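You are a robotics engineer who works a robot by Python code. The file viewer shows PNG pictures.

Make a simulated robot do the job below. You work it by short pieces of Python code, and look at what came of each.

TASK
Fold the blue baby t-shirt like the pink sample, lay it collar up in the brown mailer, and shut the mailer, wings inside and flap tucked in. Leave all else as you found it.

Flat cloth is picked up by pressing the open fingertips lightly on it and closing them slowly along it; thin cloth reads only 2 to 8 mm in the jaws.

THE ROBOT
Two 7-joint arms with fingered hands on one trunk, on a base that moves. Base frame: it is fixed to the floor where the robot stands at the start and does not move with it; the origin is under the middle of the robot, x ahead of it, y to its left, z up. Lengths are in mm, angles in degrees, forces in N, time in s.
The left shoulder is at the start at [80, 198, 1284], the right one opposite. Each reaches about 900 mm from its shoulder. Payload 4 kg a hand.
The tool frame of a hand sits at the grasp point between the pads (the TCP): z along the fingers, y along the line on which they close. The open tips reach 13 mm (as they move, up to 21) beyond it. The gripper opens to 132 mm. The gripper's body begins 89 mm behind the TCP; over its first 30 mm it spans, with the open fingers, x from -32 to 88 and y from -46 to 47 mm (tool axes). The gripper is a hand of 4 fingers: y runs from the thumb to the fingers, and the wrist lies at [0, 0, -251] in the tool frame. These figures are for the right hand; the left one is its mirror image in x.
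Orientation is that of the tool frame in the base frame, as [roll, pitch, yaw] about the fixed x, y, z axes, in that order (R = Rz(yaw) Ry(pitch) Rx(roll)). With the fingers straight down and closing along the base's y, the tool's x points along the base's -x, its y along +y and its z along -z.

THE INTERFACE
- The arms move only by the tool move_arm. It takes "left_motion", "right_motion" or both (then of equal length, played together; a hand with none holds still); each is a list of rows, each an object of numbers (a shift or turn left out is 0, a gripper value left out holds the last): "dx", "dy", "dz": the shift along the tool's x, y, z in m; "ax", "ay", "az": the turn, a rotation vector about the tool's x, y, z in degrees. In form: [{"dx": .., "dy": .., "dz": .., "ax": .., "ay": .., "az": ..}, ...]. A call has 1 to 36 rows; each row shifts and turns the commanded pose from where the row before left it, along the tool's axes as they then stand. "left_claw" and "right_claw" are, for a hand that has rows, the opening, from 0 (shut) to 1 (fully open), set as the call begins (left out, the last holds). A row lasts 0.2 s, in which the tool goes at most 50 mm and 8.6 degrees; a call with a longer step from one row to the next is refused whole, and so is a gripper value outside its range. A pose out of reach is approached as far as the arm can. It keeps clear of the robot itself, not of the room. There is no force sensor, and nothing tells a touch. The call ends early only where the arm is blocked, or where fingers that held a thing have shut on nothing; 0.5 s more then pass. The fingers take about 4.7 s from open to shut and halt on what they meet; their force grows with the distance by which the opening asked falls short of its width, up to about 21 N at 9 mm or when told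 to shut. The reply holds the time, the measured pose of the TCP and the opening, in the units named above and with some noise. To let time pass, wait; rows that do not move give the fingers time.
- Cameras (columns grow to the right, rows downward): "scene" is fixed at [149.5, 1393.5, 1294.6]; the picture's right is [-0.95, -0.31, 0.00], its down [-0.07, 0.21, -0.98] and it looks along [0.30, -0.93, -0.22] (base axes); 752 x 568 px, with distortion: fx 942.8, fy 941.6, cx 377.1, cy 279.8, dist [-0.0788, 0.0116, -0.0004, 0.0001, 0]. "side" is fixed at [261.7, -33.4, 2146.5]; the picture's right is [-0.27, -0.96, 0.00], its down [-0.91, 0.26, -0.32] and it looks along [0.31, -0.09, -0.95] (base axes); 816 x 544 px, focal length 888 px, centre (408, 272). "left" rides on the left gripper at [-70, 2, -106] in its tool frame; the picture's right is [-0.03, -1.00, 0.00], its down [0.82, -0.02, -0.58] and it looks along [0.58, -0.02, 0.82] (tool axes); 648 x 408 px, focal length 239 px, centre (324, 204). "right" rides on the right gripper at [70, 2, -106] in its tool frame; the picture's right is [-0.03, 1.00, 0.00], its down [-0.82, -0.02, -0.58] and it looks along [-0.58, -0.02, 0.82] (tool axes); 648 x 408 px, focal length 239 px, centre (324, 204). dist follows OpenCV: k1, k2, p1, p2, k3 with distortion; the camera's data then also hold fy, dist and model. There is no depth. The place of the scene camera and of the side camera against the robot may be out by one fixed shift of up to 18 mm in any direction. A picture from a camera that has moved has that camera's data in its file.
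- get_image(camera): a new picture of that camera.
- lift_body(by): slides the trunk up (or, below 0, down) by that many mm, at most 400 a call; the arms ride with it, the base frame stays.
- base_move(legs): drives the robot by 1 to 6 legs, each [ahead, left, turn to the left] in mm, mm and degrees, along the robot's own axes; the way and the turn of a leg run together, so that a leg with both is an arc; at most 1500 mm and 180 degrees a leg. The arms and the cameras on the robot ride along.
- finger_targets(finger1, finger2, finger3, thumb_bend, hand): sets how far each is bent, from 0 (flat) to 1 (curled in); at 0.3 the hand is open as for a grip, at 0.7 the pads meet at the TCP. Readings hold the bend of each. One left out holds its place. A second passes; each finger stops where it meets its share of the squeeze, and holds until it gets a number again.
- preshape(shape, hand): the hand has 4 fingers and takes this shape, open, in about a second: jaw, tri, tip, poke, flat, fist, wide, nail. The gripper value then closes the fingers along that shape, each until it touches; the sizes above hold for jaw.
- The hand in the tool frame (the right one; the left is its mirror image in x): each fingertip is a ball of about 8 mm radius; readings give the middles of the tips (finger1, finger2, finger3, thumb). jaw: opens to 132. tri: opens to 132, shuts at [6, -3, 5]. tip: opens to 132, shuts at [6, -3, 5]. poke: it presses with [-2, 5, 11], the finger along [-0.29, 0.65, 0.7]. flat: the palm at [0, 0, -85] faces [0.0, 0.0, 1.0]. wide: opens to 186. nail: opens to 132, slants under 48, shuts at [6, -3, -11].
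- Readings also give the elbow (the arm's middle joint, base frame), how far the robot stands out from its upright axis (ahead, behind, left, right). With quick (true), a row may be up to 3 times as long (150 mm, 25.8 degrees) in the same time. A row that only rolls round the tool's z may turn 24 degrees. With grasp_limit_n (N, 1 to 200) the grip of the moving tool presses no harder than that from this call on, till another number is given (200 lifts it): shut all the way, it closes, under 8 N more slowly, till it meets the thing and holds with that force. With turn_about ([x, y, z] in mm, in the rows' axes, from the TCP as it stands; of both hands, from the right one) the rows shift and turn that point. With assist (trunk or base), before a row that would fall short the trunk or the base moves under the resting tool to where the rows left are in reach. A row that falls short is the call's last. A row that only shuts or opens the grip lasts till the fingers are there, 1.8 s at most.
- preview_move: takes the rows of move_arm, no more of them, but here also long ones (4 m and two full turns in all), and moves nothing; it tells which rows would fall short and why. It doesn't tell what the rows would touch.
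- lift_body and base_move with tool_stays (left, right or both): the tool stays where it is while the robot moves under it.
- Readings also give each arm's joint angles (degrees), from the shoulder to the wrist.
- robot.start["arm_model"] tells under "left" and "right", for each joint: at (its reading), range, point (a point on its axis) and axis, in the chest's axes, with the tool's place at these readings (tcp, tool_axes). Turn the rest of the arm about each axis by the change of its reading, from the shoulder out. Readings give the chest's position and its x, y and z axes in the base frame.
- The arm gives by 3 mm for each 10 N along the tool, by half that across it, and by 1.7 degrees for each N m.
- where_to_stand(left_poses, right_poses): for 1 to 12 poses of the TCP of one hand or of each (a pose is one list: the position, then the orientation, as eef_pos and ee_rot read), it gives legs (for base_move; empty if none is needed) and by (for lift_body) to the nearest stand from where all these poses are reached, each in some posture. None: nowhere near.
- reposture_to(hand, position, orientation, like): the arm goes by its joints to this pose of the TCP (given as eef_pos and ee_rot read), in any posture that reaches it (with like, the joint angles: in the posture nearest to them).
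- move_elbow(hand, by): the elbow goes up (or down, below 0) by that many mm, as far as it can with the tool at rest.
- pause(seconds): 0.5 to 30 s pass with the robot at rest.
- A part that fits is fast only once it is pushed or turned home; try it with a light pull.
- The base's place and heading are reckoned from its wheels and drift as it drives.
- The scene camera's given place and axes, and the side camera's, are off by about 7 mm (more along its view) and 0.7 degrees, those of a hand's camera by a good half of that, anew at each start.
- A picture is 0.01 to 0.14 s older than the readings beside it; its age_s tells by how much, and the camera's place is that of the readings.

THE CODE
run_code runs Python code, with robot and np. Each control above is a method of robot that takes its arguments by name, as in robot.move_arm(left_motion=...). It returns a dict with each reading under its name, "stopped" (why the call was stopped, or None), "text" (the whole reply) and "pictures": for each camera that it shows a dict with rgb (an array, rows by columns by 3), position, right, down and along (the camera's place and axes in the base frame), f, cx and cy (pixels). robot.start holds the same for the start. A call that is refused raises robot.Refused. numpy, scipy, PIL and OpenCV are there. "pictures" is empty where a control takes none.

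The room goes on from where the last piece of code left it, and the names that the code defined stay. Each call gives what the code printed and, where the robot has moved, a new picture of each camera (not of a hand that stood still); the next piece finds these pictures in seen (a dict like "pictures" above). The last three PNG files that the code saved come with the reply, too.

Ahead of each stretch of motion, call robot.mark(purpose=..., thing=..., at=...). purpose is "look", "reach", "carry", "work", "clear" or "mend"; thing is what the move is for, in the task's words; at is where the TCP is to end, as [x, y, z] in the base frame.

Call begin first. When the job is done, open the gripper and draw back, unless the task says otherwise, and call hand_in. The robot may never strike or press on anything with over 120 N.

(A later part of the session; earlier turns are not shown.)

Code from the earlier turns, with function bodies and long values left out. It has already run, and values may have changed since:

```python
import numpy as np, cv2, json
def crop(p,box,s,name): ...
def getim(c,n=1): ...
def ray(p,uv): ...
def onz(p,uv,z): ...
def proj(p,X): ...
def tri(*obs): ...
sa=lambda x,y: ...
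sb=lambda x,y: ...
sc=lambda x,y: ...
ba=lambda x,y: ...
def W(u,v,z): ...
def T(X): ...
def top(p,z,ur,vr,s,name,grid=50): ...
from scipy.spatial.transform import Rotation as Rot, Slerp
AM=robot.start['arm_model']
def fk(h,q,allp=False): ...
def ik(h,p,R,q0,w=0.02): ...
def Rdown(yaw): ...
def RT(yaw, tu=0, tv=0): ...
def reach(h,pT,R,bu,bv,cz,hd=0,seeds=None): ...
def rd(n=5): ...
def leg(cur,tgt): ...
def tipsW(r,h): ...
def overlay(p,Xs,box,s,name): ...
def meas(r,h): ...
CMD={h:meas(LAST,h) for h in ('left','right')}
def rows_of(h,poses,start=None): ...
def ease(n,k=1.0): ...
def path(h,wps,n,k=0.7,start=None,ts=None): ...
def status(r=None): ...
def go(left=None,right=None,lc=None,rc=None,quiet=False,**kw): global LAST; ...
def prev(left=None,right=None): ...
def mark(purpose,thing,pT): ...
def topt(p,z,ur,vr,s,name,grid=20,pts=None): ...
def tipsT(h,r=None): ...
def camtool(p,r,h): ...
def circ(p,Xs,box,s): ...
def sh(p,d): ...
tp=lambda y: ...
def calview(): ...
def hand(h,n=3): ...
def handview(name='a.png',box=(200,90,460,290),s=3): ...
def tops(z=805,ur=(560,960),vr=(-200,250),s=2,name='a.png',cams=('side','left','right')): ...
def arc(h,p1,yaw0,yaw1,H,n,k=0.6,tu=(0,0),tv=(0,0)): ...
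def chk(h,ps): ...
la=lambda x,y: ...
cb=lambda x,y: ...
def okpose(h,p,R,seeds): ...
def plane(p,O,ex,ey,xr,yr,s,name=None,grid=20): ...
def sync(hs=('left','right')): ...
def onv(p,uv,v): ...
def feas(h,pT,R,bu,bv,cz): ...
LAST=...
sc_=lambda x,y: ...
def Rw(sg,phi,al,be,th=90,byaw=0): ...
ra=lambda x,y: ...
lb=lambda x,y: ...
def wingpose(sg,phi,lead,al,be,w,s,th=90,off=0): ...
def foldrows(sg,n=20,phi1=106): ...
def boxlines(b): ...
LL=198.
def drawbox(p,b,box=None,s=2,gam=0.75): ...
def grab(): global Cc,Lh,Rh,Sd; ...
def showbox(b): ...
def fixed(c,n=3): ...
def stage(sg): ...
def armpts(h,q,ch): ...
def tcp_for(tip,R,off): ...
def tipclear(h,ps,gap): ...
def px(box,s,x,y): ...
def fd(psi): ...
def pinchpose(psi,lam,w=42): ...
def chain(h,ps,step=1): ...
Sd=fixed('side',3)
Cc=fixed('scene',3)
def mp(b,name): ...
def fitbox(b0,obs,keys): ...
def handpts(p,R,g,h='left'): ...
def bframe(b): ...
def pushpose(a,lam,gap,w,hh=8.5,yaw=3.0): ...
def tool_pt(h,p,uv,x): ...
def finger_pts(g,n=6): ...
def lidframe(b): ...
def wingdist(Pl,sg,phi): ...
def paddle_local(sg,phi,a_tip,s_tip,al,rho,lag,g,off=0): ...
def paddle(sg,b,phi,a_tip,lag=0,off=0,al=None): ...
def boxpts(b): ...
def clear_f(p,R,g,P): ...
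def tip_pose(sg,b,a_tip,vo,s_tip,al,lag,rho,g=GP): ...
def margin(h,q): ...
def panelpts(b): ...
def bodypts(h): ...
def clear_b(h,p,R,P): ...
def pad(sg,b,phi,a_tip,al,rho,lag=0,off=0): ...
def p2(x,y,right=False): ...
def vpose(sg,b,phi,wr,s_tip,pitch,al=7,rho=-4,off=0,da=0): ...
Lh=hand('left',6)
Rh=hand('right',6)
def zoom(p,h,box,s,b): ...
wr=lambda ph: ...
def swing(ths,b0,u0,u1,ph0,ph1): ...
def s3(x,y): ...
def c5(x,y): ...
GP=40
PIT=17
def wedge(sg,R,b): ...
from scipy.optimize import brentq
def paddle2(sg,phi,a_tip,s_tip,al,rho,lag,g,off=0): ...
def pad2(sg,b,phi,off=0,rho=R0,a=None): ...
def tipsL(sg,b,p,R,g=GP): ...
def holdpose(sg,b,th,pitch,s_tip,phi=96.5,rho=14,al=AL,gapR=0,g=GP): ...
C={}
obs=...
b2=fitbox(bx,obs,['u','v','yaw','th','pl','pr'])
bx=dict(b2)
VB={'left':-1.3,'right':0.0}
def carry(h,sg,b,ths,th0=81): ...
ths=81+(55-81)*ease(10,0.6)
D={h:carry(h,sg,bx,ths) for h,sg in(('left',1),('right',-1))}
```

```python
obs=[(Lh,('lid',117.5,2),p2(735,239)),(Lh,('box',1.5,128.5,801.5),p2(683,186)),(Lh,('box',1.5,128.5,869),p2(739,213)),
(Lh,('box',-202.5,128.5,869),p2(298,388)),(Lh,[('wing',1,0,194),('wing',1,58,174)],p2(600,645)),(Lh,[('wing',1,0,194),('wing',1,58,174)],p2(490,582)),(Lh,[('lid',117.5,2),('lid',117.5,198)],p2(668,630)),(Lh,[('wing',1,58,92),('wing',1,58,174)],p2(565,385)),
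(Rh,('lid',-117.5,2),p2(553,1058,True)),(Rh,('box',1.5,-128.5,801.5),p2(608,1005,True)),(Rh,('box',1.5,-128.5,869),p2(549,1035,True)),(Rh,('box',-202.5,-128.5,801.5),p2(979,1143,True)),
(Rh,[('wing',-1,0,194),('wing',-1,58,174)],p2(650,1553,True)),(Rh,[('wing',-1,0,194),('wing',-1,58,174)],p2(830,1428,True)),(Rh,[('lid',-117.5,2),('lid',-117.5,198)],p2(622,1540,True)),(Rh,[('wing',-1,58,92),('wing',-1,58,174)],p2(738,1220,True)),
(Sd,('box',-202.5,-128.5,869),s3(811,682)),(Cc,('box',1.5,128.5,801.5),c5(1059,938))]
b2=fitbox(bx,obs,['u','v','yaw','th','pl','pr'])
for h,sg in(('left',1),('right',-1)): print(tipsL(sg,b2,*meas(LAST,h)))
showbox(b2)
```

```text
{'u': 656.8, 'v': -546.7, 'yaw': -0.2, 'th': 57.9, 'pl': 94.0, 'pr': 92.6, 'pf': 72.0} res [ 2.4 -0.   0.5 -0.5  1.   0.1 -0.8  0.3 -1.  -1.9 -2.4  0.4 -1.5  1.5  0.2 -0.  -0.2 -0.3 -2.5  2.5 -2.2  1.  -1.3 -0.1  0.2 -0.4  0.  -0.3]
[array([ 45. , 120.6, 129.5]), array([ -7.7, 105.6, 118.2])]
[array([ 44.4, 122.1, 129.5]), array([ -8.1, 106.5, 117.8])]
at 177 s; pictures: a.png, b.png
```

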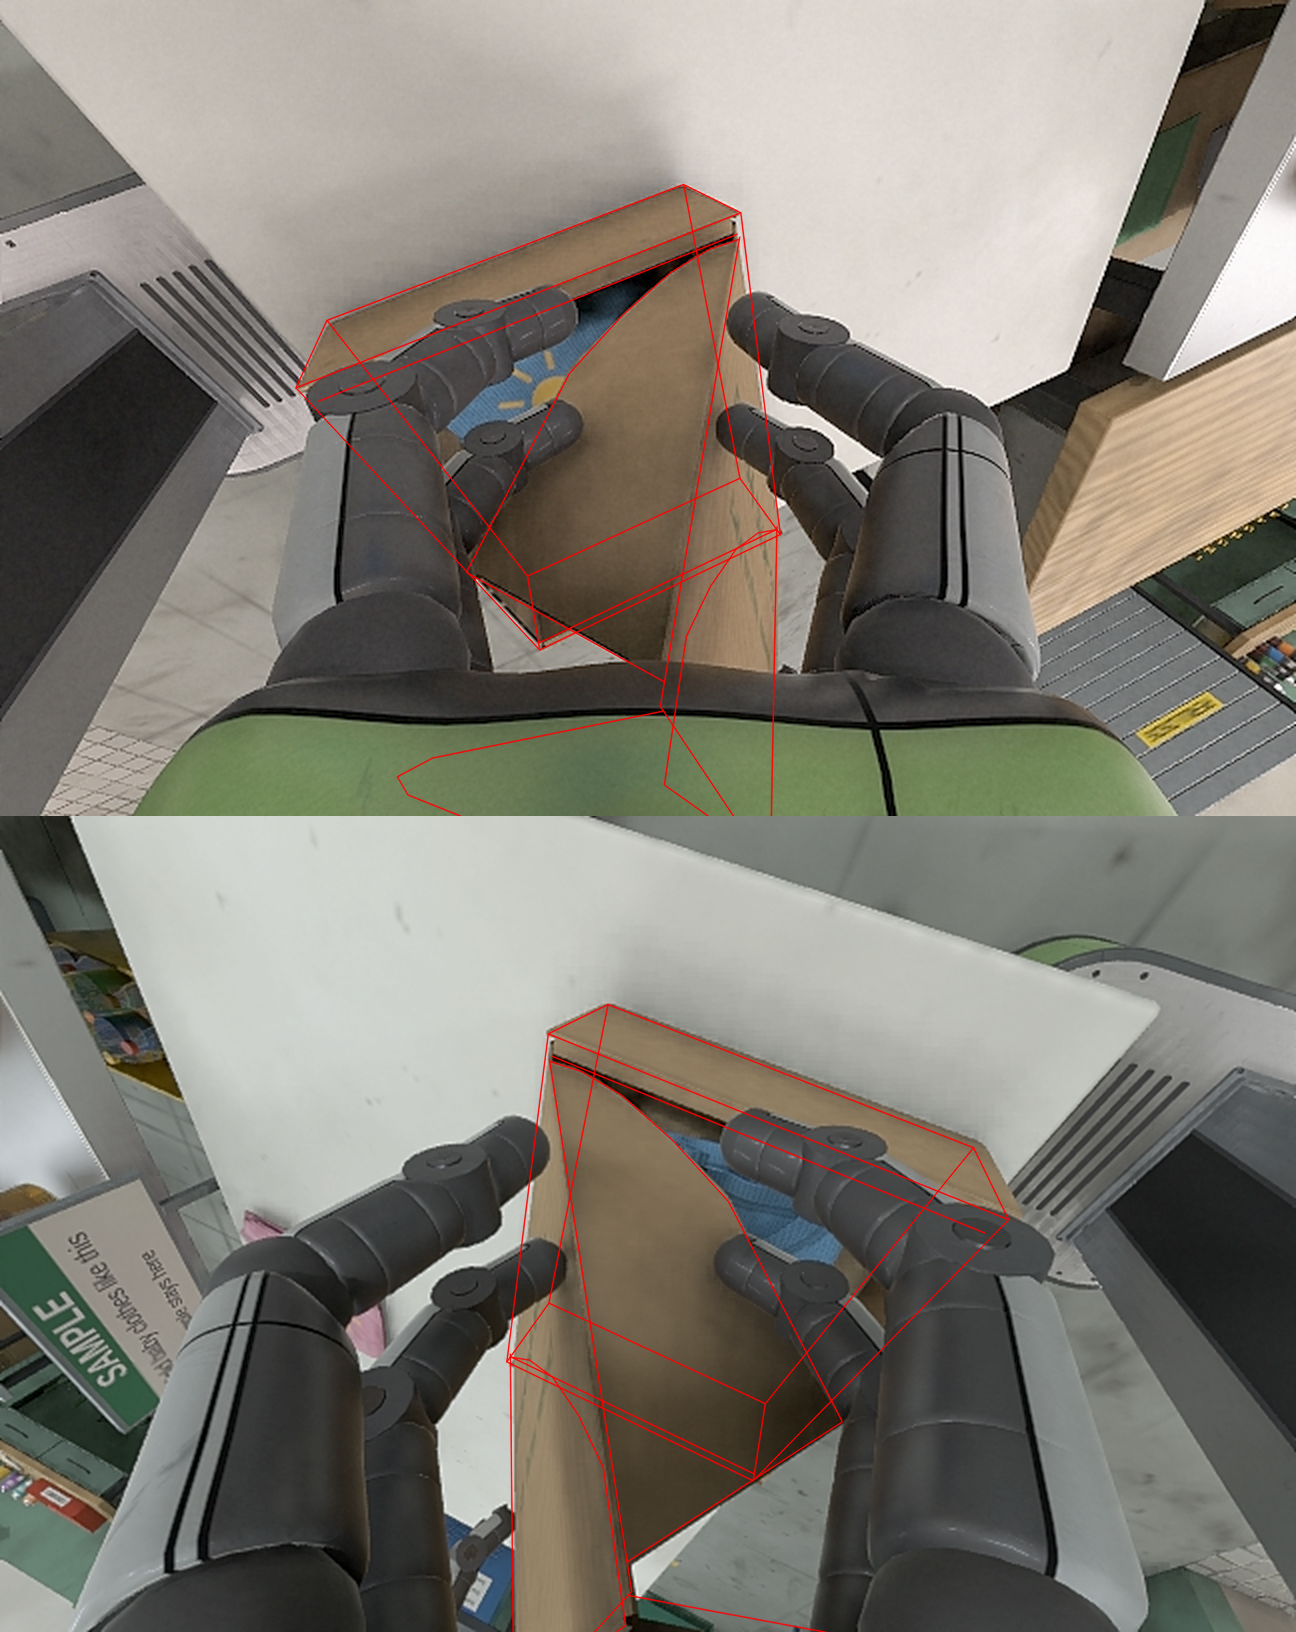

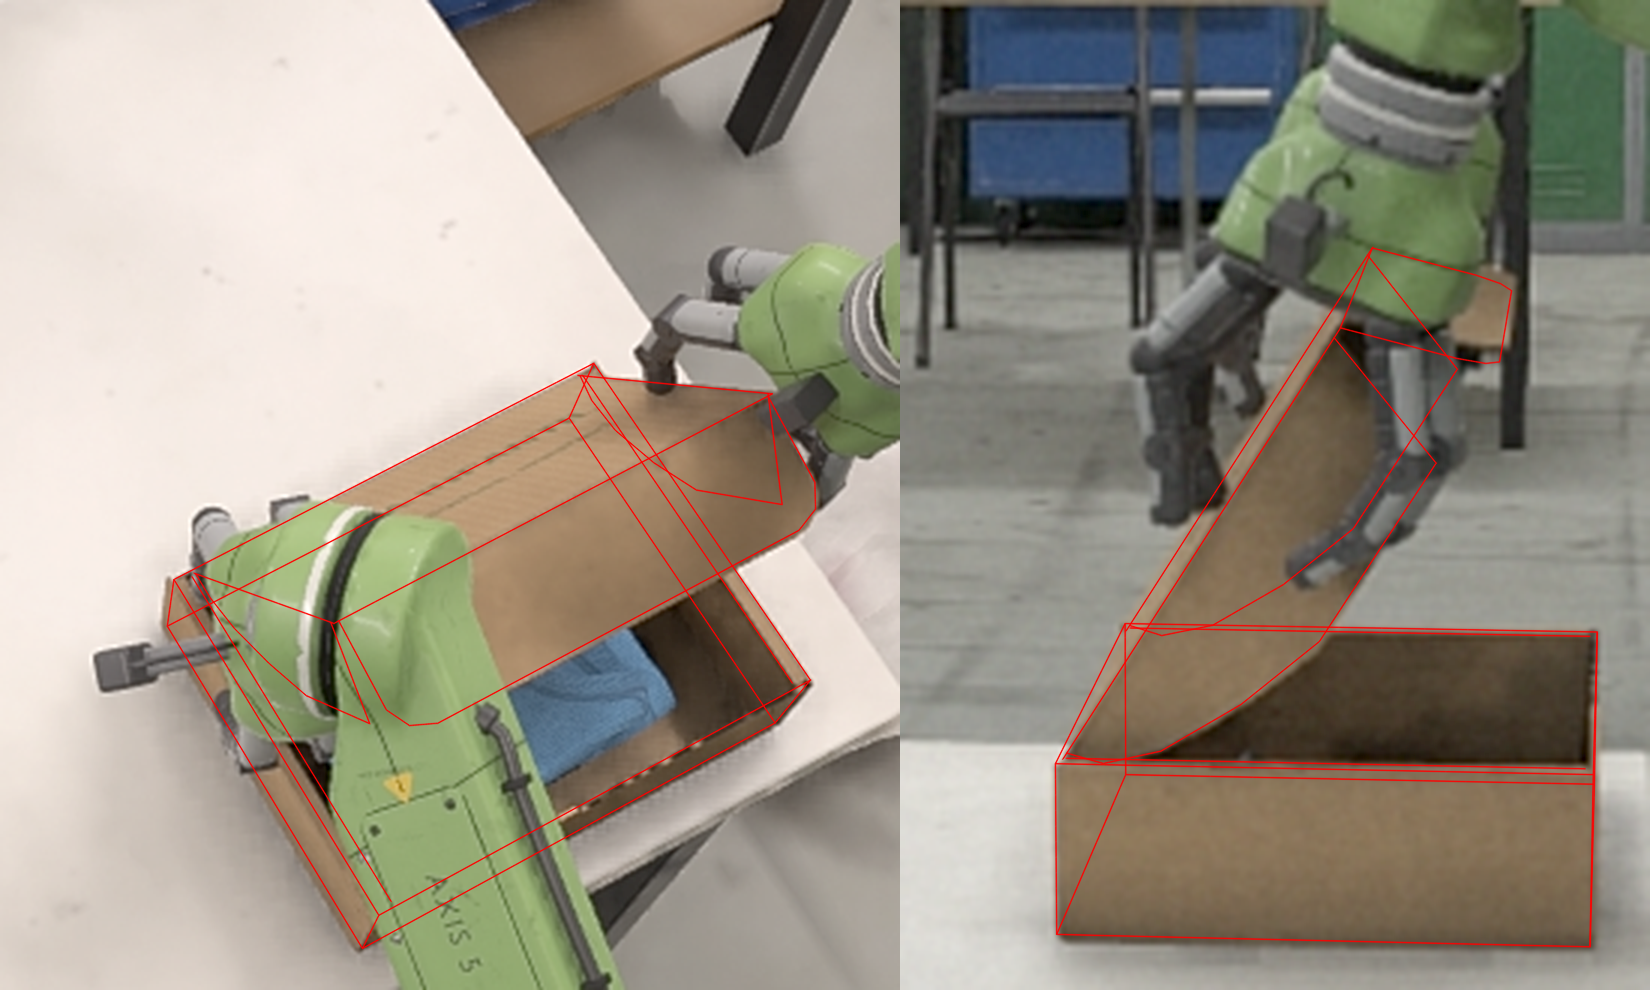

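```python
bx=dict(b2); bx['yaw']=0.0
def carry2(h,sg,ths):
    def one(th):
        b=dict(bx,u=np.interp(th,[22,57.9],[666,656.8]))
        p,R=holdpose(sg,b,th,np.interp(th,[22,40,57.9],[22,20,18.5]),130,phi=np.interp(th,[22,40,57.9],[95,97,97.5]),rho=16,gapR=-2.5)
        return p+[0,VB[h]*0.5,0],R
    d=CMD[h][0]-one(57.9)[0]; print(h,'offset',d)
    return [(one(th)[0]+d*np.interp(th,[40,57.9],[0,1]),one(th)[1]) for th in ths]
ths=57.9+(22-57.9)*ease(13,0.6)
D={h:carry2(h,sg,ths) for h,sg in(('left',1),('right',-1))}
for h in D: chk(h,D[h]); print(D[h][0][0]-CMD[h][0], D[h][-1][0],[round(clear_f(*D[h][-1],GP,boxpts(dict(bx,u=u))),1) for u in(650,666)])
prev(D['left'],D['right'])
mark('work','lid of the mailer',D['right'][-1][0])
r=go(D['left'],D['right'])
bx.update(th=22,pl=93,pr=93,u=662)
grab(); showbox(bx)
```

```text
left offset [ 1.9 -0.  -1.3]
right offset [ 2.3 -0.5 -1.3]
left 13 max step 6.6 max turn 0.4
[-1.8  0.1 -2.5] [ 561.7 -413.2  903.3] [np.float64(10.6), np.float64(10.6)]
right 13 max step 6.7 max turn 0.4
[-1.8 -0.  -2.5] [ 561.7 -680.9  903.3] [np.float64(10.6), np.float64(10.6)]
preview: every row is in reach
left fingertips at the last pose, as now bent (base frame): [[619.0, -253.0, 888.0], [616.0, -289.0, 887.0], [669.0, -292.0, 910.0], [670.0, -256.0, 910.0]]
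right fingertips at the last pose, as now bent (base frame): [[691.0, -561.0, 888.0], [673.0, -530.0, 888.0], [718.0, -503.0, 910.0], [735.0, -535.0, 910.0]]
NOTE ["left joints allow a turn about the tool's z of: [10.0, -340.0]", "right joints allow a turn about the tool's z of: [200.0, -140.0]"]
left at [ 560.6 -412.6  904.7] err [-1.1  0.6  1.4] rot err [-0.4 -0.3 -0.3] gap 39.6 bend [0.58, 0.58, 0.58, 0.58] q [-5.1, -36.9, 57.3, 78.2, 30.5, -90.6, -165.7]
   tips [[-17.4, 27.7, 6.6], [18.1, 28.2, 5.2], [18.5, -28.5, 5.2], [-17.1, -28.1, 5.4]]
right at [ 559.7 -681.1  905. ] err [-2.  -0.3  1.7] rot err [0.2 0.  0. ] gap 39.9 bend [0.58, 0.58, 0.58, 0.58] q [-10.3, -38.7, 61.9, 74.1, 154.9, 89.2, -32.8]
   tips [[17.6, 27.0, 5.9], [-17.6, 27.4, 5.6], [-17.8, -27.7, 4.9], [18.2, -27.8, 4.5]]
stopped: None clock 180.2 chest [  89.1 -561.3 1405.3]
at 180 s; pictures: scene, right, left, side, a.png, b.png
```

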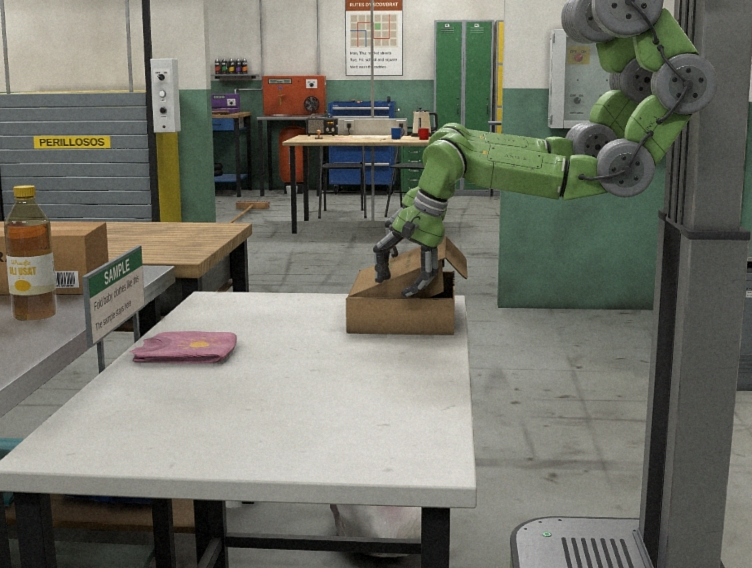

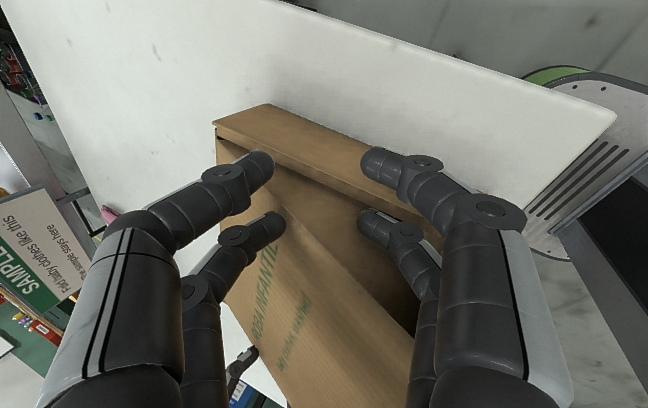

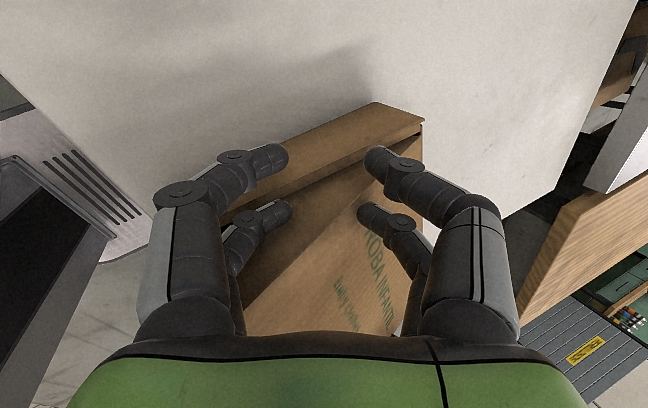

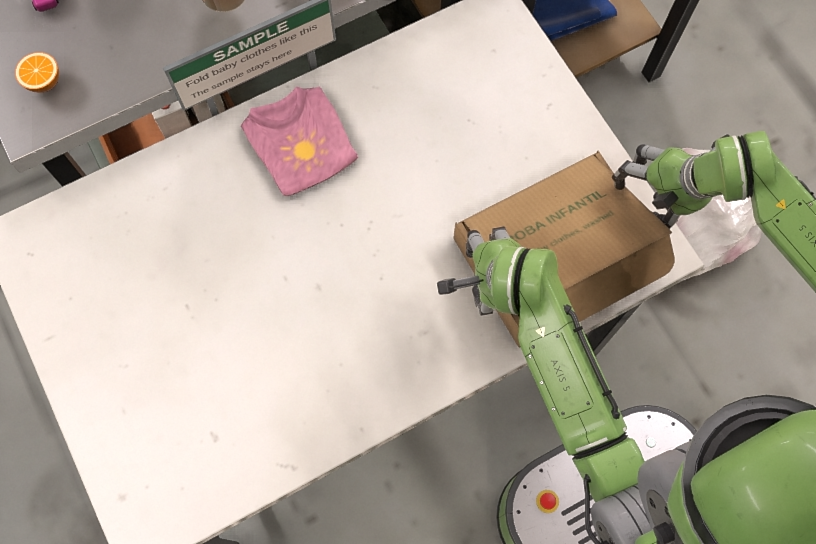

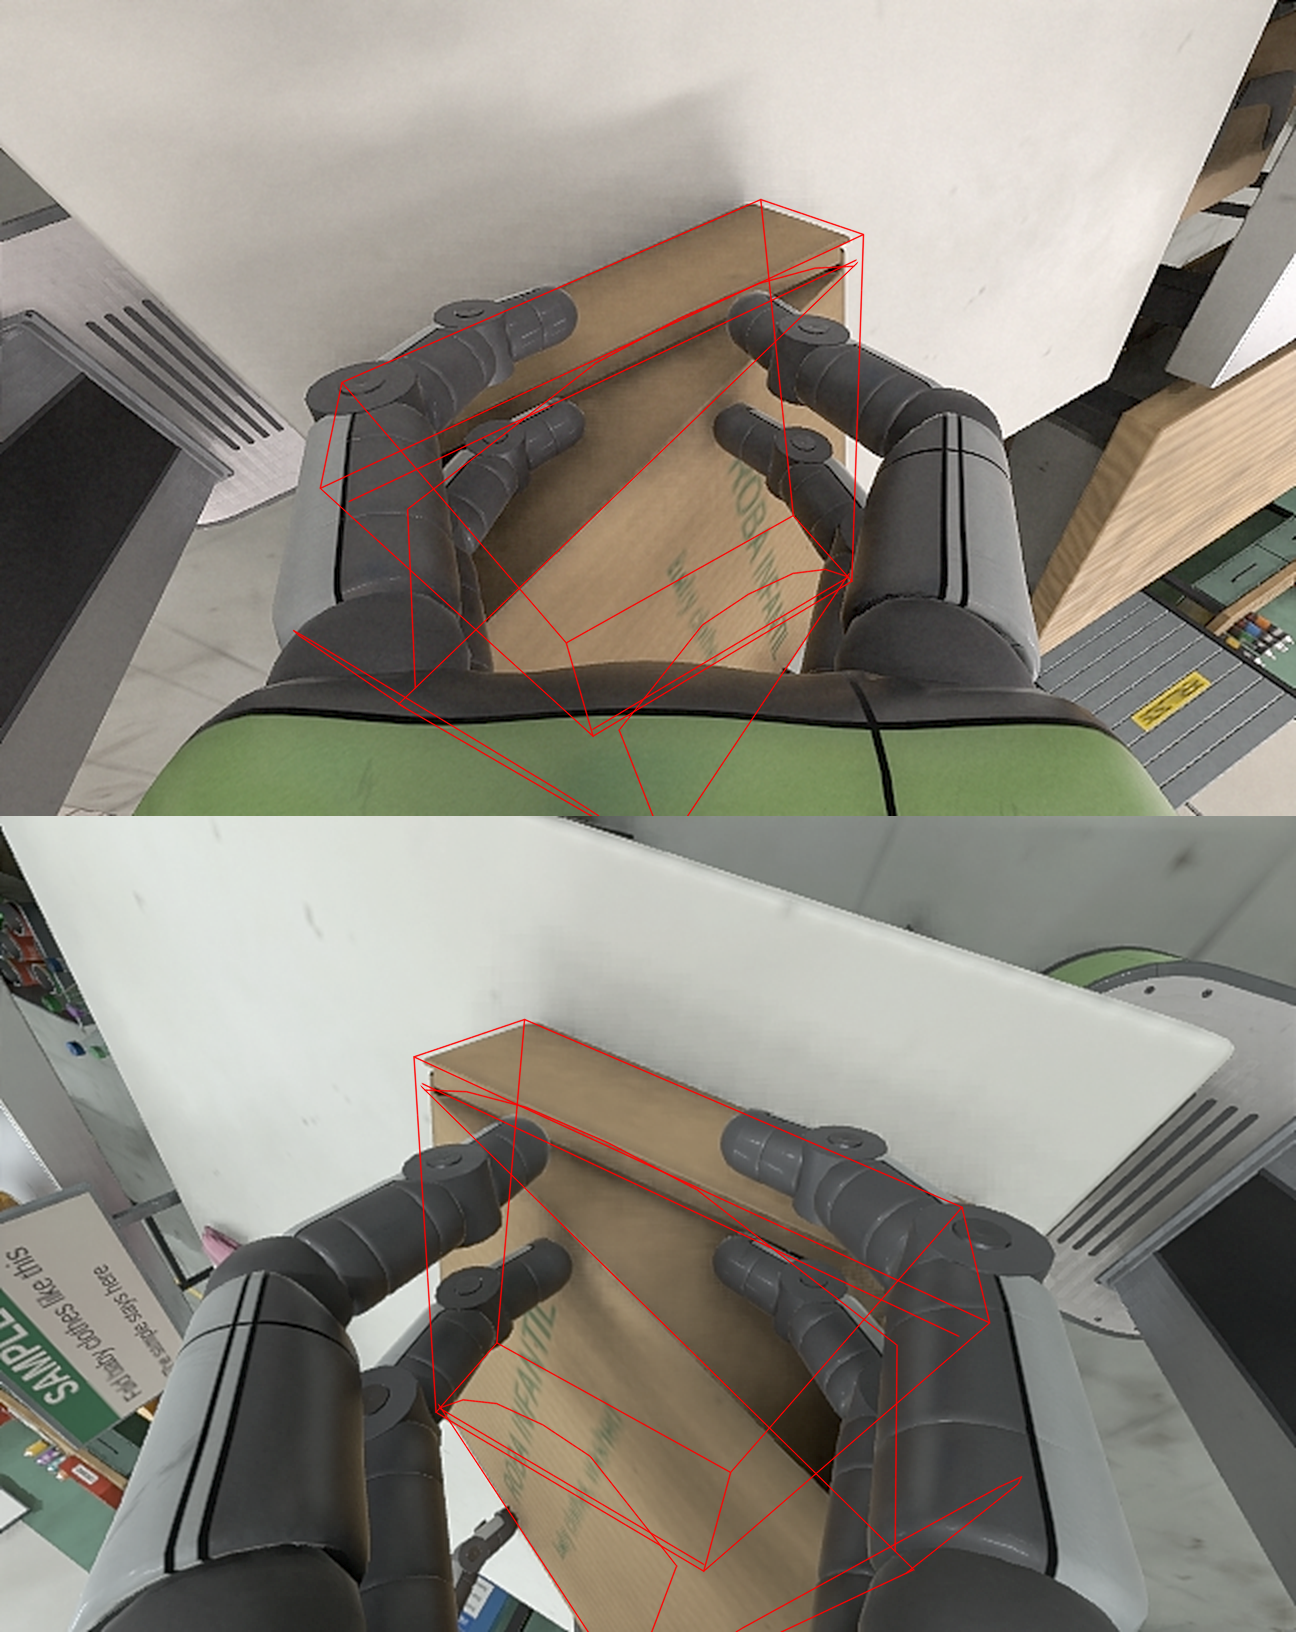

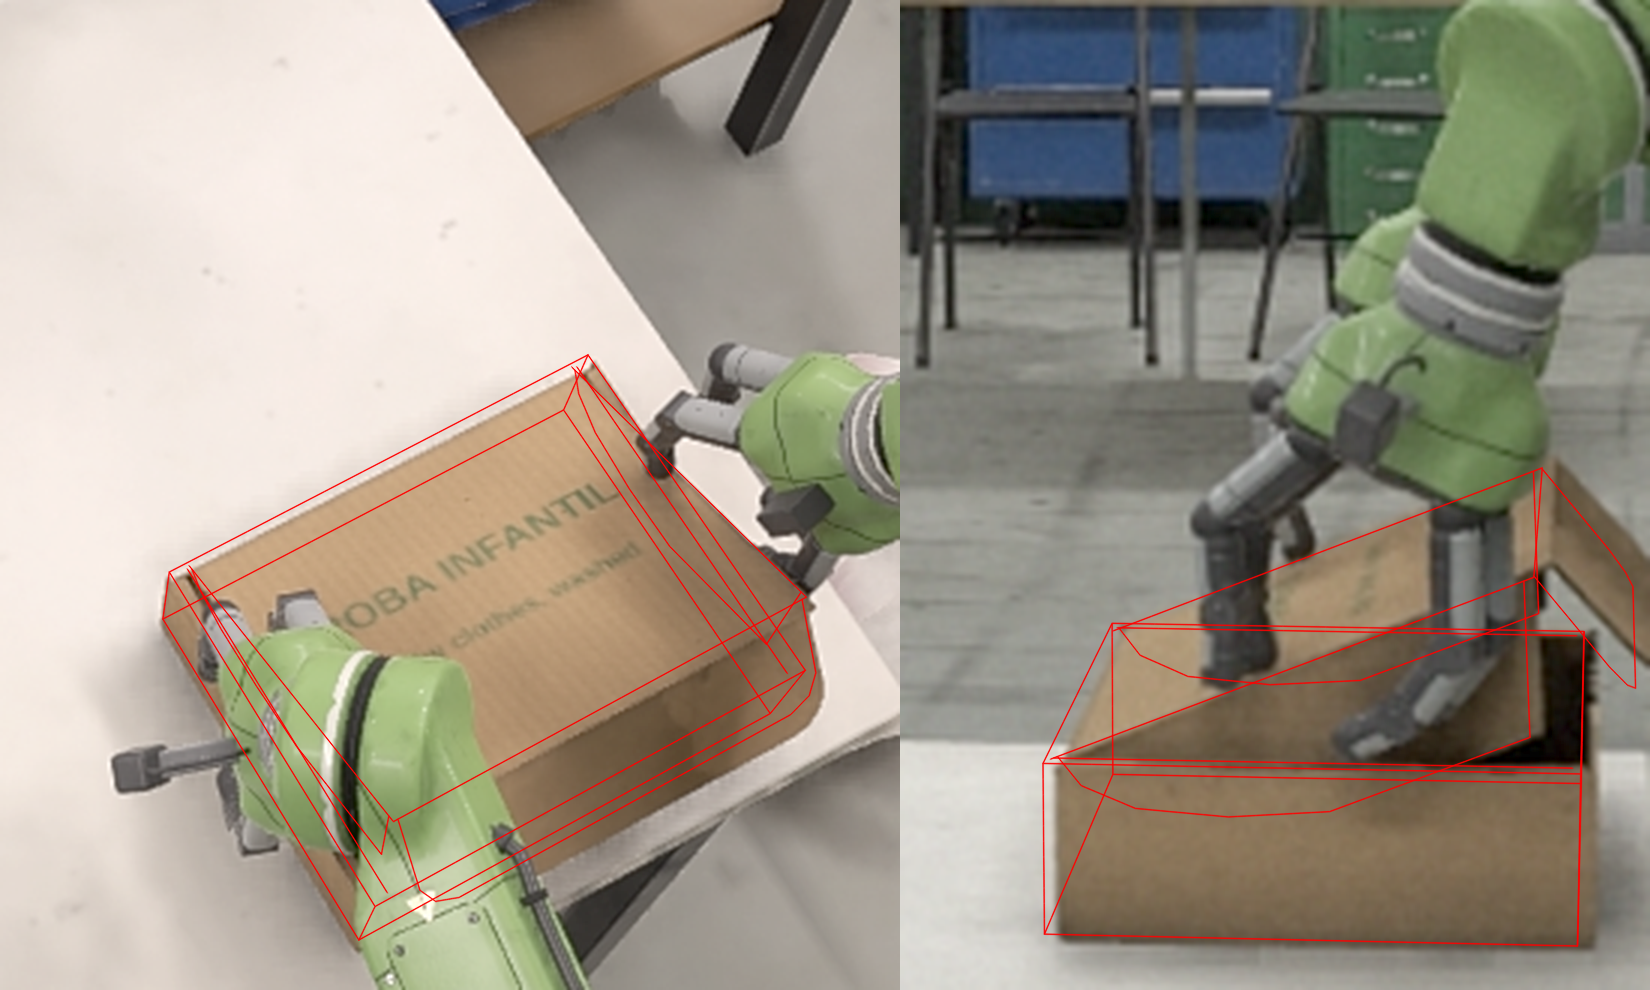

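```python
crop(Cc,(400,215,480,295),10,'c.png')
obs=[(Lh,('lid',117.5,2),p2(844,266)),(Lh,('box',1.5,128.5,801.5),p2(750,204)),(Lh,('box',1.5,128.5,869),p2(849,239)),(Lh,[('lid',117.5,2),('lid',117.5,198)],p2(500,605)),
(Rh,('lid',-117.5,2),p2(433,1094,True)),(Rh,('box',1.5,-128.5,801.5),p2(533,1023,True)),(Rh,('box',1.5,-128.5,869),p2(425,1061,True)),(Rh,[('lid',-117.5,2),('lid',-117.5,198)],p2(815,1470,True)),
(Sd,('lid',-117.5,198),s3(812,599)),(Cc,('box',1.5,128.5,801.5),c5(1059,938)),(Cc,('lid',-117.5,198),c5(1553,460)),(Cc,('lid',117.5,198),c5(1547,566)),(Sd,[('flap',-100,61),('flap',100,61)],s3(700,793))]
b2=fitbox(bx,obs,['u','v','yaw','th','pf'])
for h,sg in(('left',1),('right',-1)): print(tipsL(sg,b2,*meas(LAST,h)))
showbox(b2)
for h in('left','right'): print(h,AM[h]['range'])
print(LAST['text'])
```

```text
{'u': 657.2, 'v': -546.2, 'yaw': 0.4, 'th': 22.5, 'pl': 93, 'pr': 93, 'pf': 59.8} res [-0.3  2.1  0.5 -0.2  1.2  0.3 -0.8  0.1  0.4 -0.4  0.6 -0.6  1.   0.2  0.5  0.9  0.4 -0.2 -0.2  1.2  0.4  1.8  0. ]
[array([ 28.1, 124.5, 122.3]), array([-10.8, 108.6,  85.2])]
[array([ 28.7, 124. , 124.9]), array([-10. , 109. ,  87.3])]
left [[-107.0, 107.0], [-66.0, 124.0], [-26.0, 95.0], [2.0, 147.0], [-164.0, 164.0], [-164.0, 164.0], [-172.0, 172.0]]
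right [[-107.0, 107.0], [-66.0, 124.0], [-26.0, 95.0], [2.0, 147.0], [-164.0, 164.0], [-164.0, 164.0], [-172.0, 172.0]]
clock: 180.2
left_eef_pos: [640.5, -272.6, 904.7]
left_ee_rot: [-157.1, 1.2, -93.7]
left_finger_gap: 39.6
left_shape: jaw
left_bend: [0.58, 0.58, 0.58, 0.58]
left_fingertips: [[-17.4, 27.7, 6.6], [18.1, 28.2, 5.2], [18.5, -28.5, 5.2], [-17.1, -28.1, 5.4]]
left_joint angles: [-5.1, -36.9, 57.3, 78.2, 30.5, -90.6, -165.7]
left_elbow: [238.0, -316.0, 1126.0]
right_eef_pos: [701.4, -534.1, 905.0]
right_ee_rot: [-157.5, -1.3, -60.0]
right_finger_gap: 39.9
right_shape: jaw
right_bend: [0.58, 0.58, 0.58, 0.58]
right_fingertips: [[17.6, 27.0, 5.9], [-17.6, 27.4, 5.6], [-17.8, -27.7, 4.9], [18.2, -27.8, 4.5]]
right_joint angles: [-10.3, -38.7, 61.9, 74.1, 154.9, 89.2, -32.8]
right_elbow: [334.0, -701.0, 1134.0]
left joints allow a turn about the tool's z of: [10.0, -340.0]
right joints allow a turn about the tool's z of: [200.0, -140.0]
trunk travel left (down, up): [-819.0, 21.0]
robot x, y, heading: [218.0, -525.1, 13.6]
stands out: [520.0, 280.0, 280.0, 280.0]
chest position: [215.8, -525.8, 1405.3]
chest axes: [[0.9723, 0.2336, -0.0003], [-0.2336, 0.9723, 0.0002], [0.0004, -0.0001, 1.0]]
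at 180 s; pictures: c.png, a.png, b.png
```

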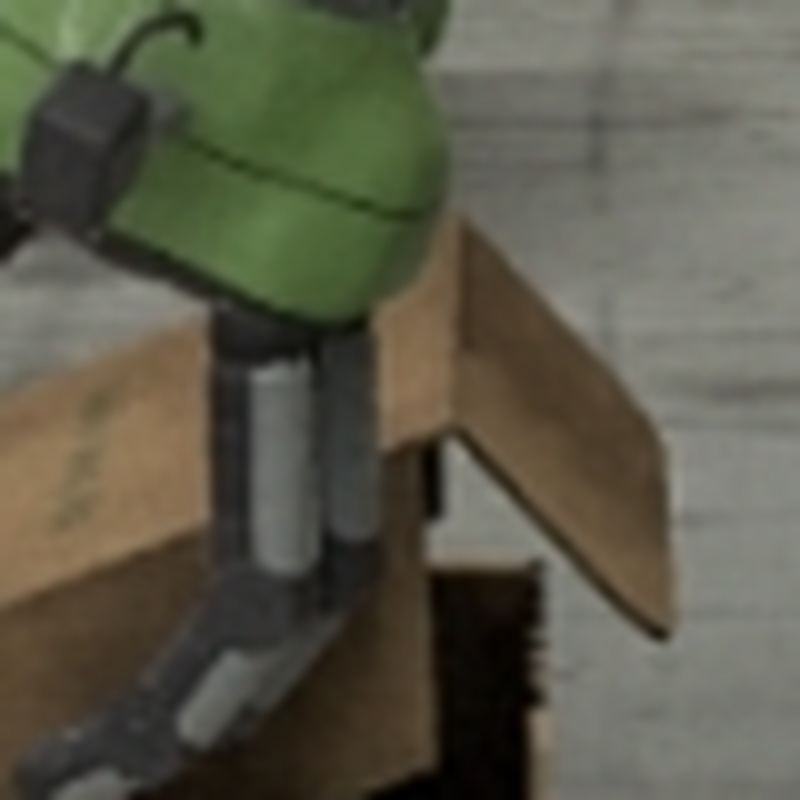

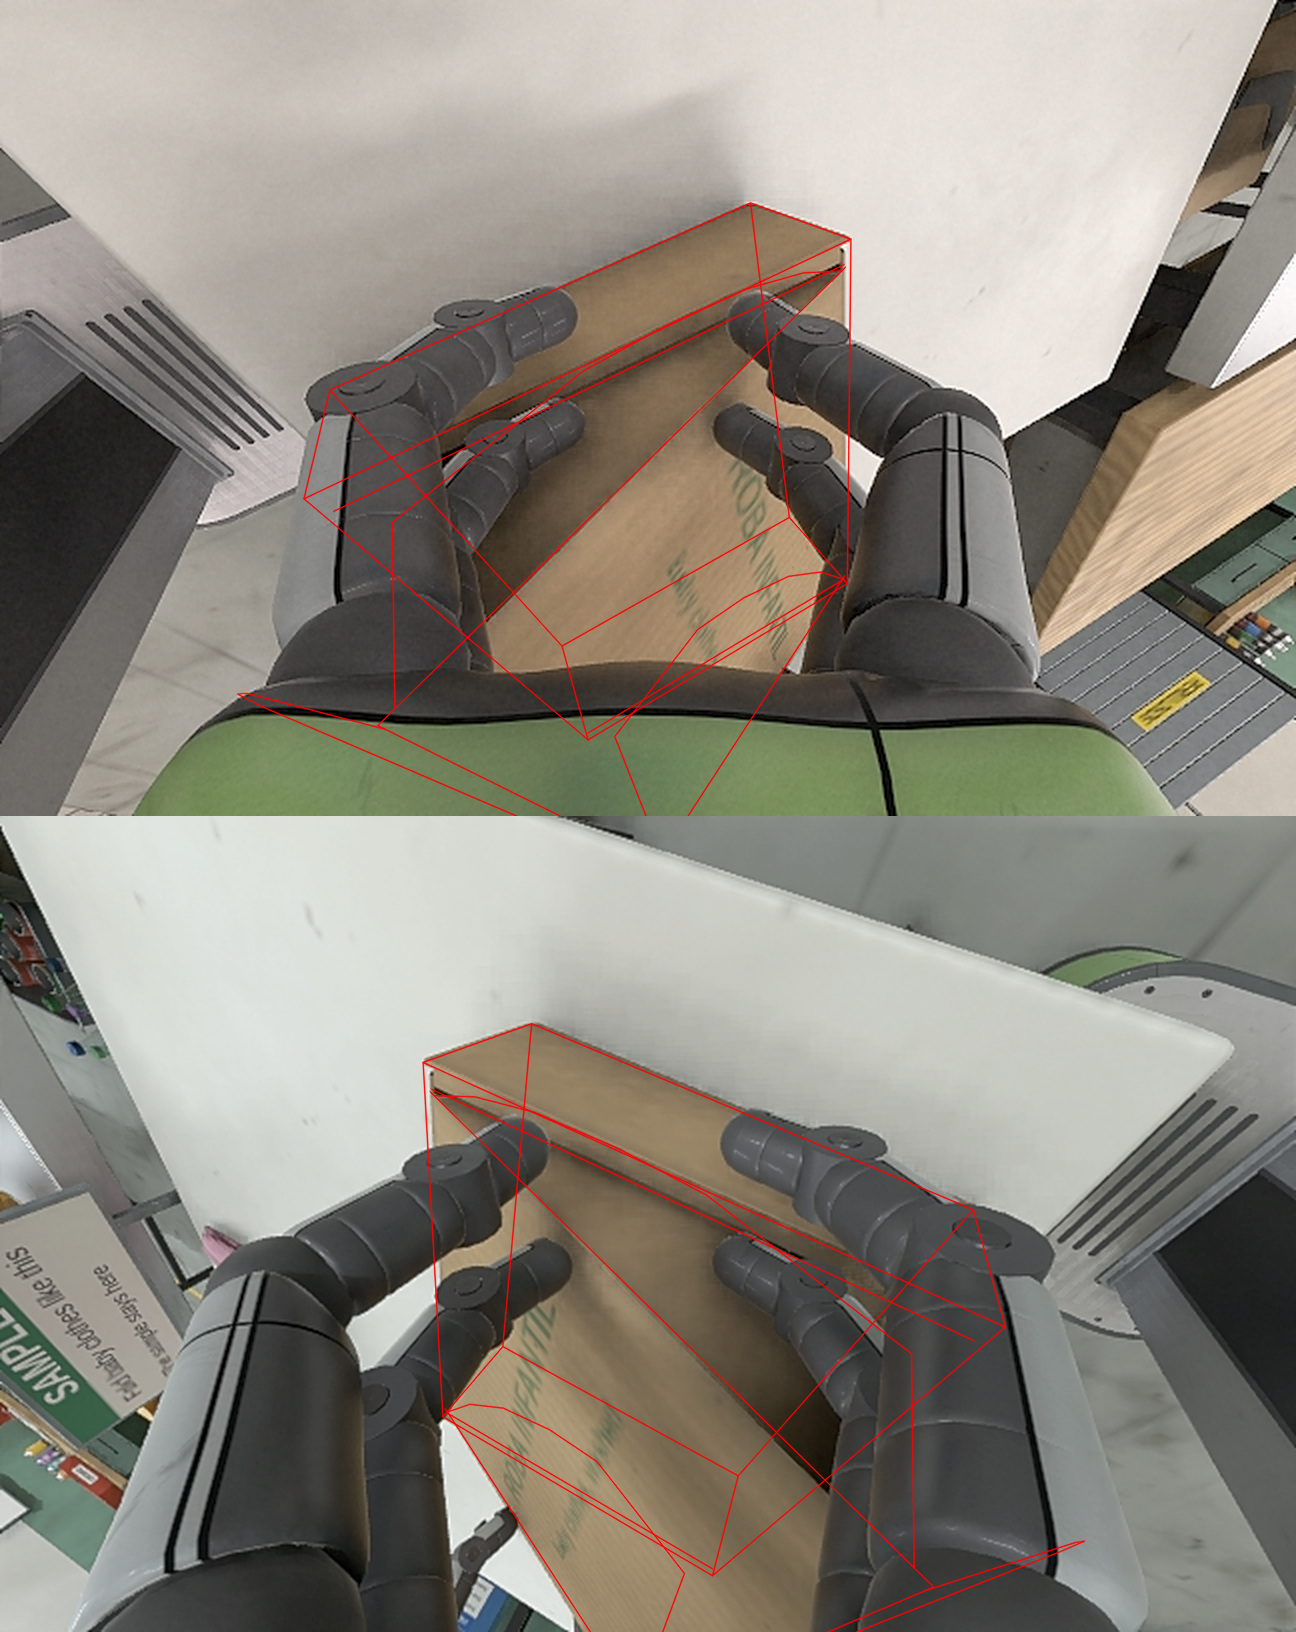

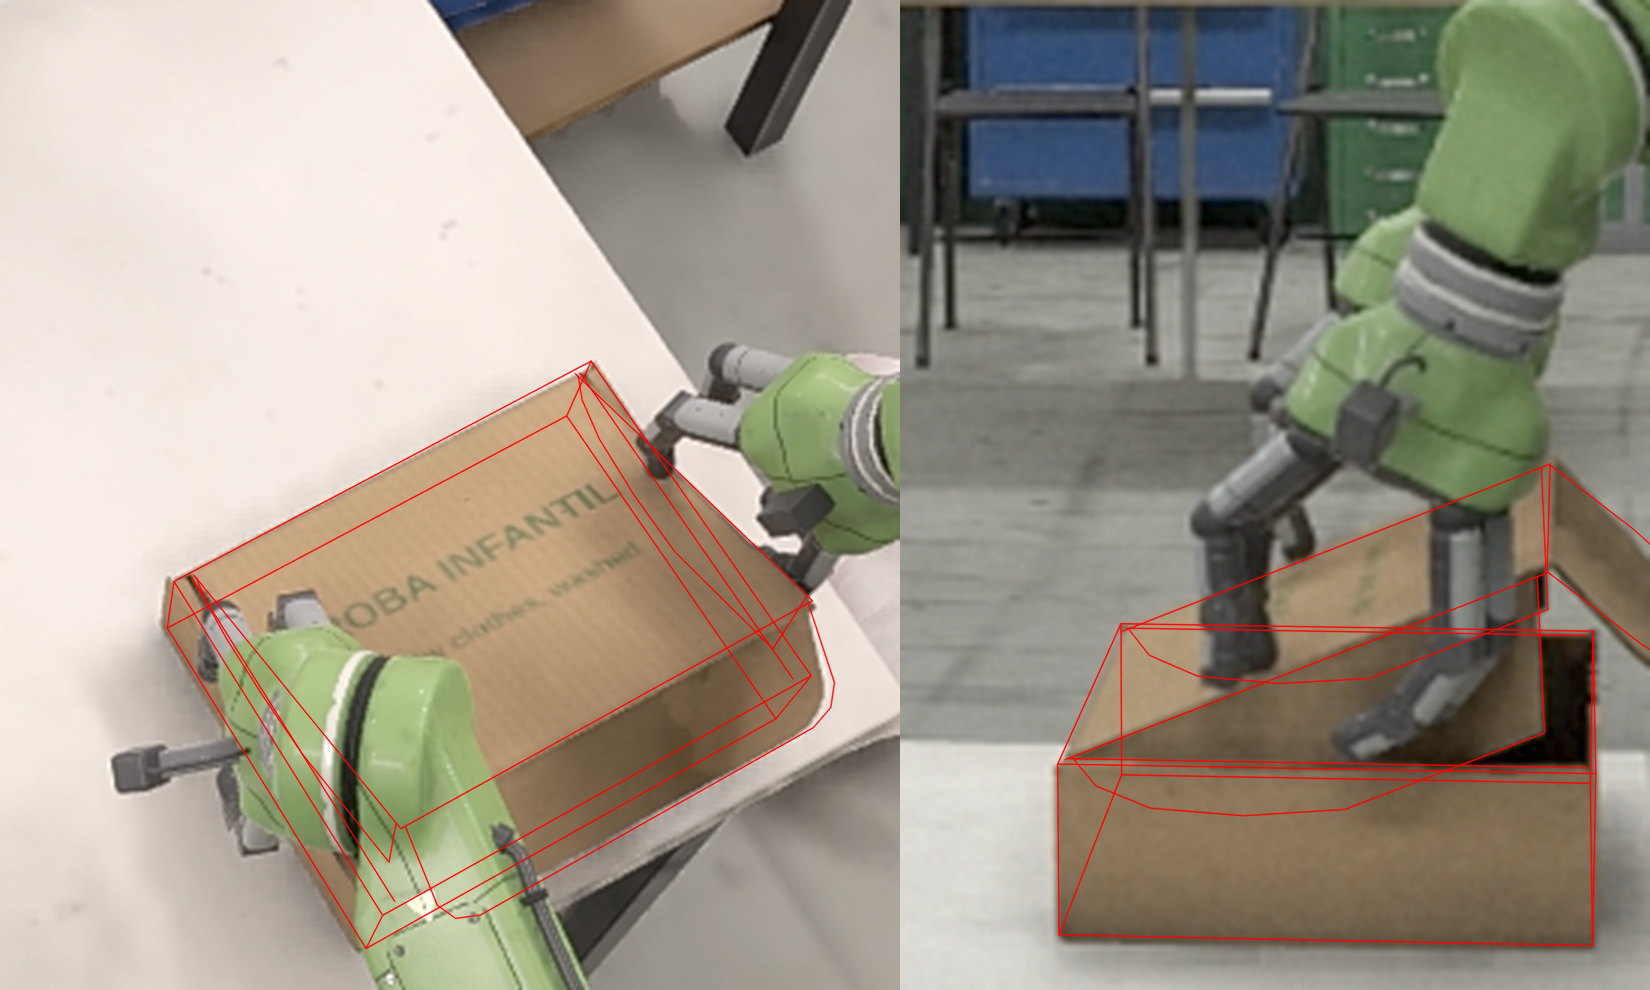

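```python
bx=dict(b2,pf=68,yaw=0.3); ch=T(LAST['chest position'])
def upR(sg,pitch,al=0,rho=0): return Rot.from_euler('y',-pitch,degrees=True).as_matrix()@Rw(sg,0,al,0)@Rot.from_euler('z',rho*sg,degrees=True).as_matrix()
def straddle(b,th,psi,w,g,y=0,so=0,lift=0):
    """near tips on the flap at w (stand-off so), far tips on the lid's top (lift above it)"""
    f=np.radians(psi); r=9.4+so; Ns=LL+w*np.cos(f)+r*np.sin(f); Nn=-w*np.sin(f)+r*np.cos(f)
    a=np.degrees(np.arcsin((9.4+lift-Nn)/(g+16)))
    O_,M_=lidframe(dict(b,th=th)); N=O_+M_@np.array([Nn,y,Ns])
    R=Rot.from_euler('z',b['yaw'],degrees=True).as_matrix()@upR(-1,a-th)
    return N-R@np.array([0,g/2+8,5]),R
def pitchof(R): return np.degrees(np.arcsin(R[0,2]))
def armP(h,p,R,q0=None):
    q,e=ik(h,p-ch,R,np.array(LAST[h+'_joint angles'],float) if q0 is None else q0); _,_,P=fk(h,q,True); return q,e,P+ch
for g in(40,50):
  for th,psi in((22.5,68),(22.5,105),(13,105)):
    p,R=straddle(bx,th,psi,30,g,y=-10); q,e,P=armP('right',p,R); print(g,th,psi,np.round(p),round(pitchof(R),1),np.round(q),round(e,1),'elbow',np.round(P[3]),'J3',np.round(P[2]))
def rearpts(b):
    P=[(1.5,y,z) for y in np.linspace(-128,128,257) for z in np.r_[np.arange(810,868,3),868.5]]
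    Rz=Rot.from_euler('z',b['yaw'],degrees=True).as_matrix(); P=list(np.array(P)@Rz.T+[b['u'],b['v'],0])
    O_,M_=lidframe(b); P+=[O_+M_@np.array([1.4,y,s]) for y in np.linspace(-117,117,235) for s in np.arange(0,60,2)]
    return np.array(P)
from scipy.spatial import cKDTree
def backstop(b,ztip,y,pitch,al,g=GP,rho=0):
    R=Rot.from_euler('z',b['yaw'],degrees=True).as_matrix()@upR(1,pitch,al,rho); tr=cKDTree(rearpts(b)); F=finger_pts(g,20); Q=F[:,:3]@R.T; t=R@np.array([0,g/2+8,5])
    def dd(u): return tr.query(Q+np.array([u,b['v']+y,ztip])-t)[0]-F[:,3]
    u=b['u']+90
    while dd(u).min()>0: u-=2
    u=brentq(lambda x:dd(x).min(),u,u+2); j=dd(u).argmin(); c=Q[j]+np.array([u,b['v']+y,ztip])-t; n=c-tr.data[tr.query(c)[1]]
    return np.array([u,b['v']+y,ztip])-t,R,((j%60)/20,np.round(n/np.linalg.norm(n),2))
print('shoulder',armP('left',*CMD['left'])[2][:3])
for ztip in(861,850,838):
  for pitch in(0,8,15):
    p,R,info=backstop(bx,ztip,10,pitch,0); q,e,P=armP('left',p,R); print(ztip,pitch,np.round(p),info,np.round(q),round(e,1))
```

```text
40 22.5 68 [ 472. -557.  941.] 14.5 [-40. -39.  69.  74. 134. 113.   1.] 0.0 elbow [ 176. -753. 1147.] J3 [  87. -826. 1275.]
40 22.5 105 [ 485. -557.  931.] 24.3 [-43. -40.  62.  80. 132. 101.  11.] 0.0 elbow [ 159. -768. 1134.] J3 [  89. -833. 1277.]
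40 13 105 [ 476. -557.  902.] 33.8 [-50. -42.  53.  84. 128.  87.  27.] 0.0 elbow [ 140. -793. 1122.] J3 [  96. -845. 1280.]
50 22.5 68 [ 479. -557.  939.] 8.2 [-36. -34.  71.  66. 135. 119.  -5.] 0.0 elbow [ 197. -738. 1153.] J3 [  92. -815. 1266.]
50 22.5 105 [ 492. -557.  929.] 15.7 [-38. -35.  66.  72. 135. 109.   2.] 0.0 elbow [ 184. -747. 1142.] J3 [  92. -819. 1268.]
50 13 105 [ 484. -557.  901.] 25.2 [-44. -39.  57.  78. 134.  94.  16.] 0.0 elbow [ 156. -771. 1127.] J3 [  92. -832. 1274.]
shoulder [[ 167.9 -364.  1505.6]
 [ 168.  -364.  1405.5]
 [  68.8 -354.9 1270.3]]
861 0 [ 705. -536.  866.] (np.float64(0.8), array([ 0.7, -0. ,  0.7])) [ -18.   43.   11.   24.   28.  -94. -134.] 0.1
861 8 [ 708. -536.  870.] (np.float64(0.95), array([ 0.7, -0. ,  0.8])) [ -19.   28.   25.   32.   25.  -92. -133.] 0.0
861 15 [ 710. -536.  873.] (np.float64(1.05), array([ 0.8, -0. ,  0.7])) [ -20.   18.   31.   38.   20.  -87. -133.] 0.0
850 0 [ 712. -536.  855.] (np.float64(1.2), array([ 0.9, -0. ,  0.4])) [ -18.   53.   -1.   21.   25.  -87. -137.] 0.1
850 8 [ 716. -536.  859.] (np.float64(1.35), array([ 0.8, -0. ,  0.6])) [ -19.   32.   20.   30.   23.  -88. -135.] 0.0
850 15 [ 719. -536.  862.] (np.float64(1.5), array([ 0.7, -0. ,  0.7])) [ -20.   23.   27.   35.   19.  -84. -135.] 0.0
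838 0 [ 717. -536.  843.] (np.float64(1.6), array([ 0.9, -0. ,  0.4])) [ -17.   61.  -12.   19.   23.  -80. -140.] 5.3
838 8 [ 723. -536.  847.] (np.float64(1.75), array([ 0.9, -0. ,  0.5])) [ -18.   38.   13.   27.   21.  -83. -137.] 0.1
838 15 [ 729. -536.  850.] (np.float64(1.95), array([ 0.8, -0. ,  0.6])) [ -19.   28.   21.   32.   17.  -80. -136.] 0.0
at 180 s; pictures: none, as the robot has not moved
```

```python
GS=50
def t1(y):
    p0,R0_=CMD['right']; p1=p0+[-2,-7,4]
    p2_,R2=straddle(bx,22.5,68,30,GS,y=-150,so=9,lift=9)
    p3,R3=straddle(bx,22.5,68,30,GS,y=y-10,so=7,lift=7)
    p4,R4=straddle(bx,22.5,68,30,GS,y=y,so=4,lift=0)
    return path('right',[(p1,R0_),(p2_,R2),(p3,R3),(p4,R4)],16,k=0.6,ts=[0.12,0.5,0.87,1])
for y in(-50,-20,0,30,90):
    Rr=t1(y); pl,Rl=CMD['left']; Ll=[(pl+[0,4*min(1,(i+1)/3),0],Rl) for i in range(len(Rr))]
    a=dict(left_motion=rows_of('left',Ll),right_motion=rows_of('right',Rr))
    print(y,robot.preview_move(**a)['text'].split('fingertips')[0][:500])
PP=panelpts(bx); BP=boxpts(bx); Rr=t1(-20)
print([round(clear_f(p,R,45,PP)) for p,R in Rr],[round(clear_f(p,R,45,BP)) for p,R in Rr],[round(clear_b('right',p,R,PP)) for p,R in Rr])
```

```text
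-50 every row is in reach
left 
-20 every row is in reach
left 
0 every row is in reach
left 
30 every row is in reach
left 
90 right hand would fall short: row 15, 16 (row 15: the arm would meet the other arm; short by 5.0 mm and 2.0 degrees; the last pose is in reach with the trunk moved by -150.0 mm; with assist the robot looks for a place from which the rows are in reach)
left 
[3, 5, 6, 8, 9, 9, 12, 14, 9, 9, 8, 8, 7, 5, 3, 1] [10, 12, 15, 21, 31, 43, 54, 60, 60, 60, 59, 59, 58, 58, 57, 56] [29, 31, 34, 41, 57, 75, 91, 97, 97, 97, 96, 91, 91, 89, 86, 85]
at 180 s; pictures: scene, side
```

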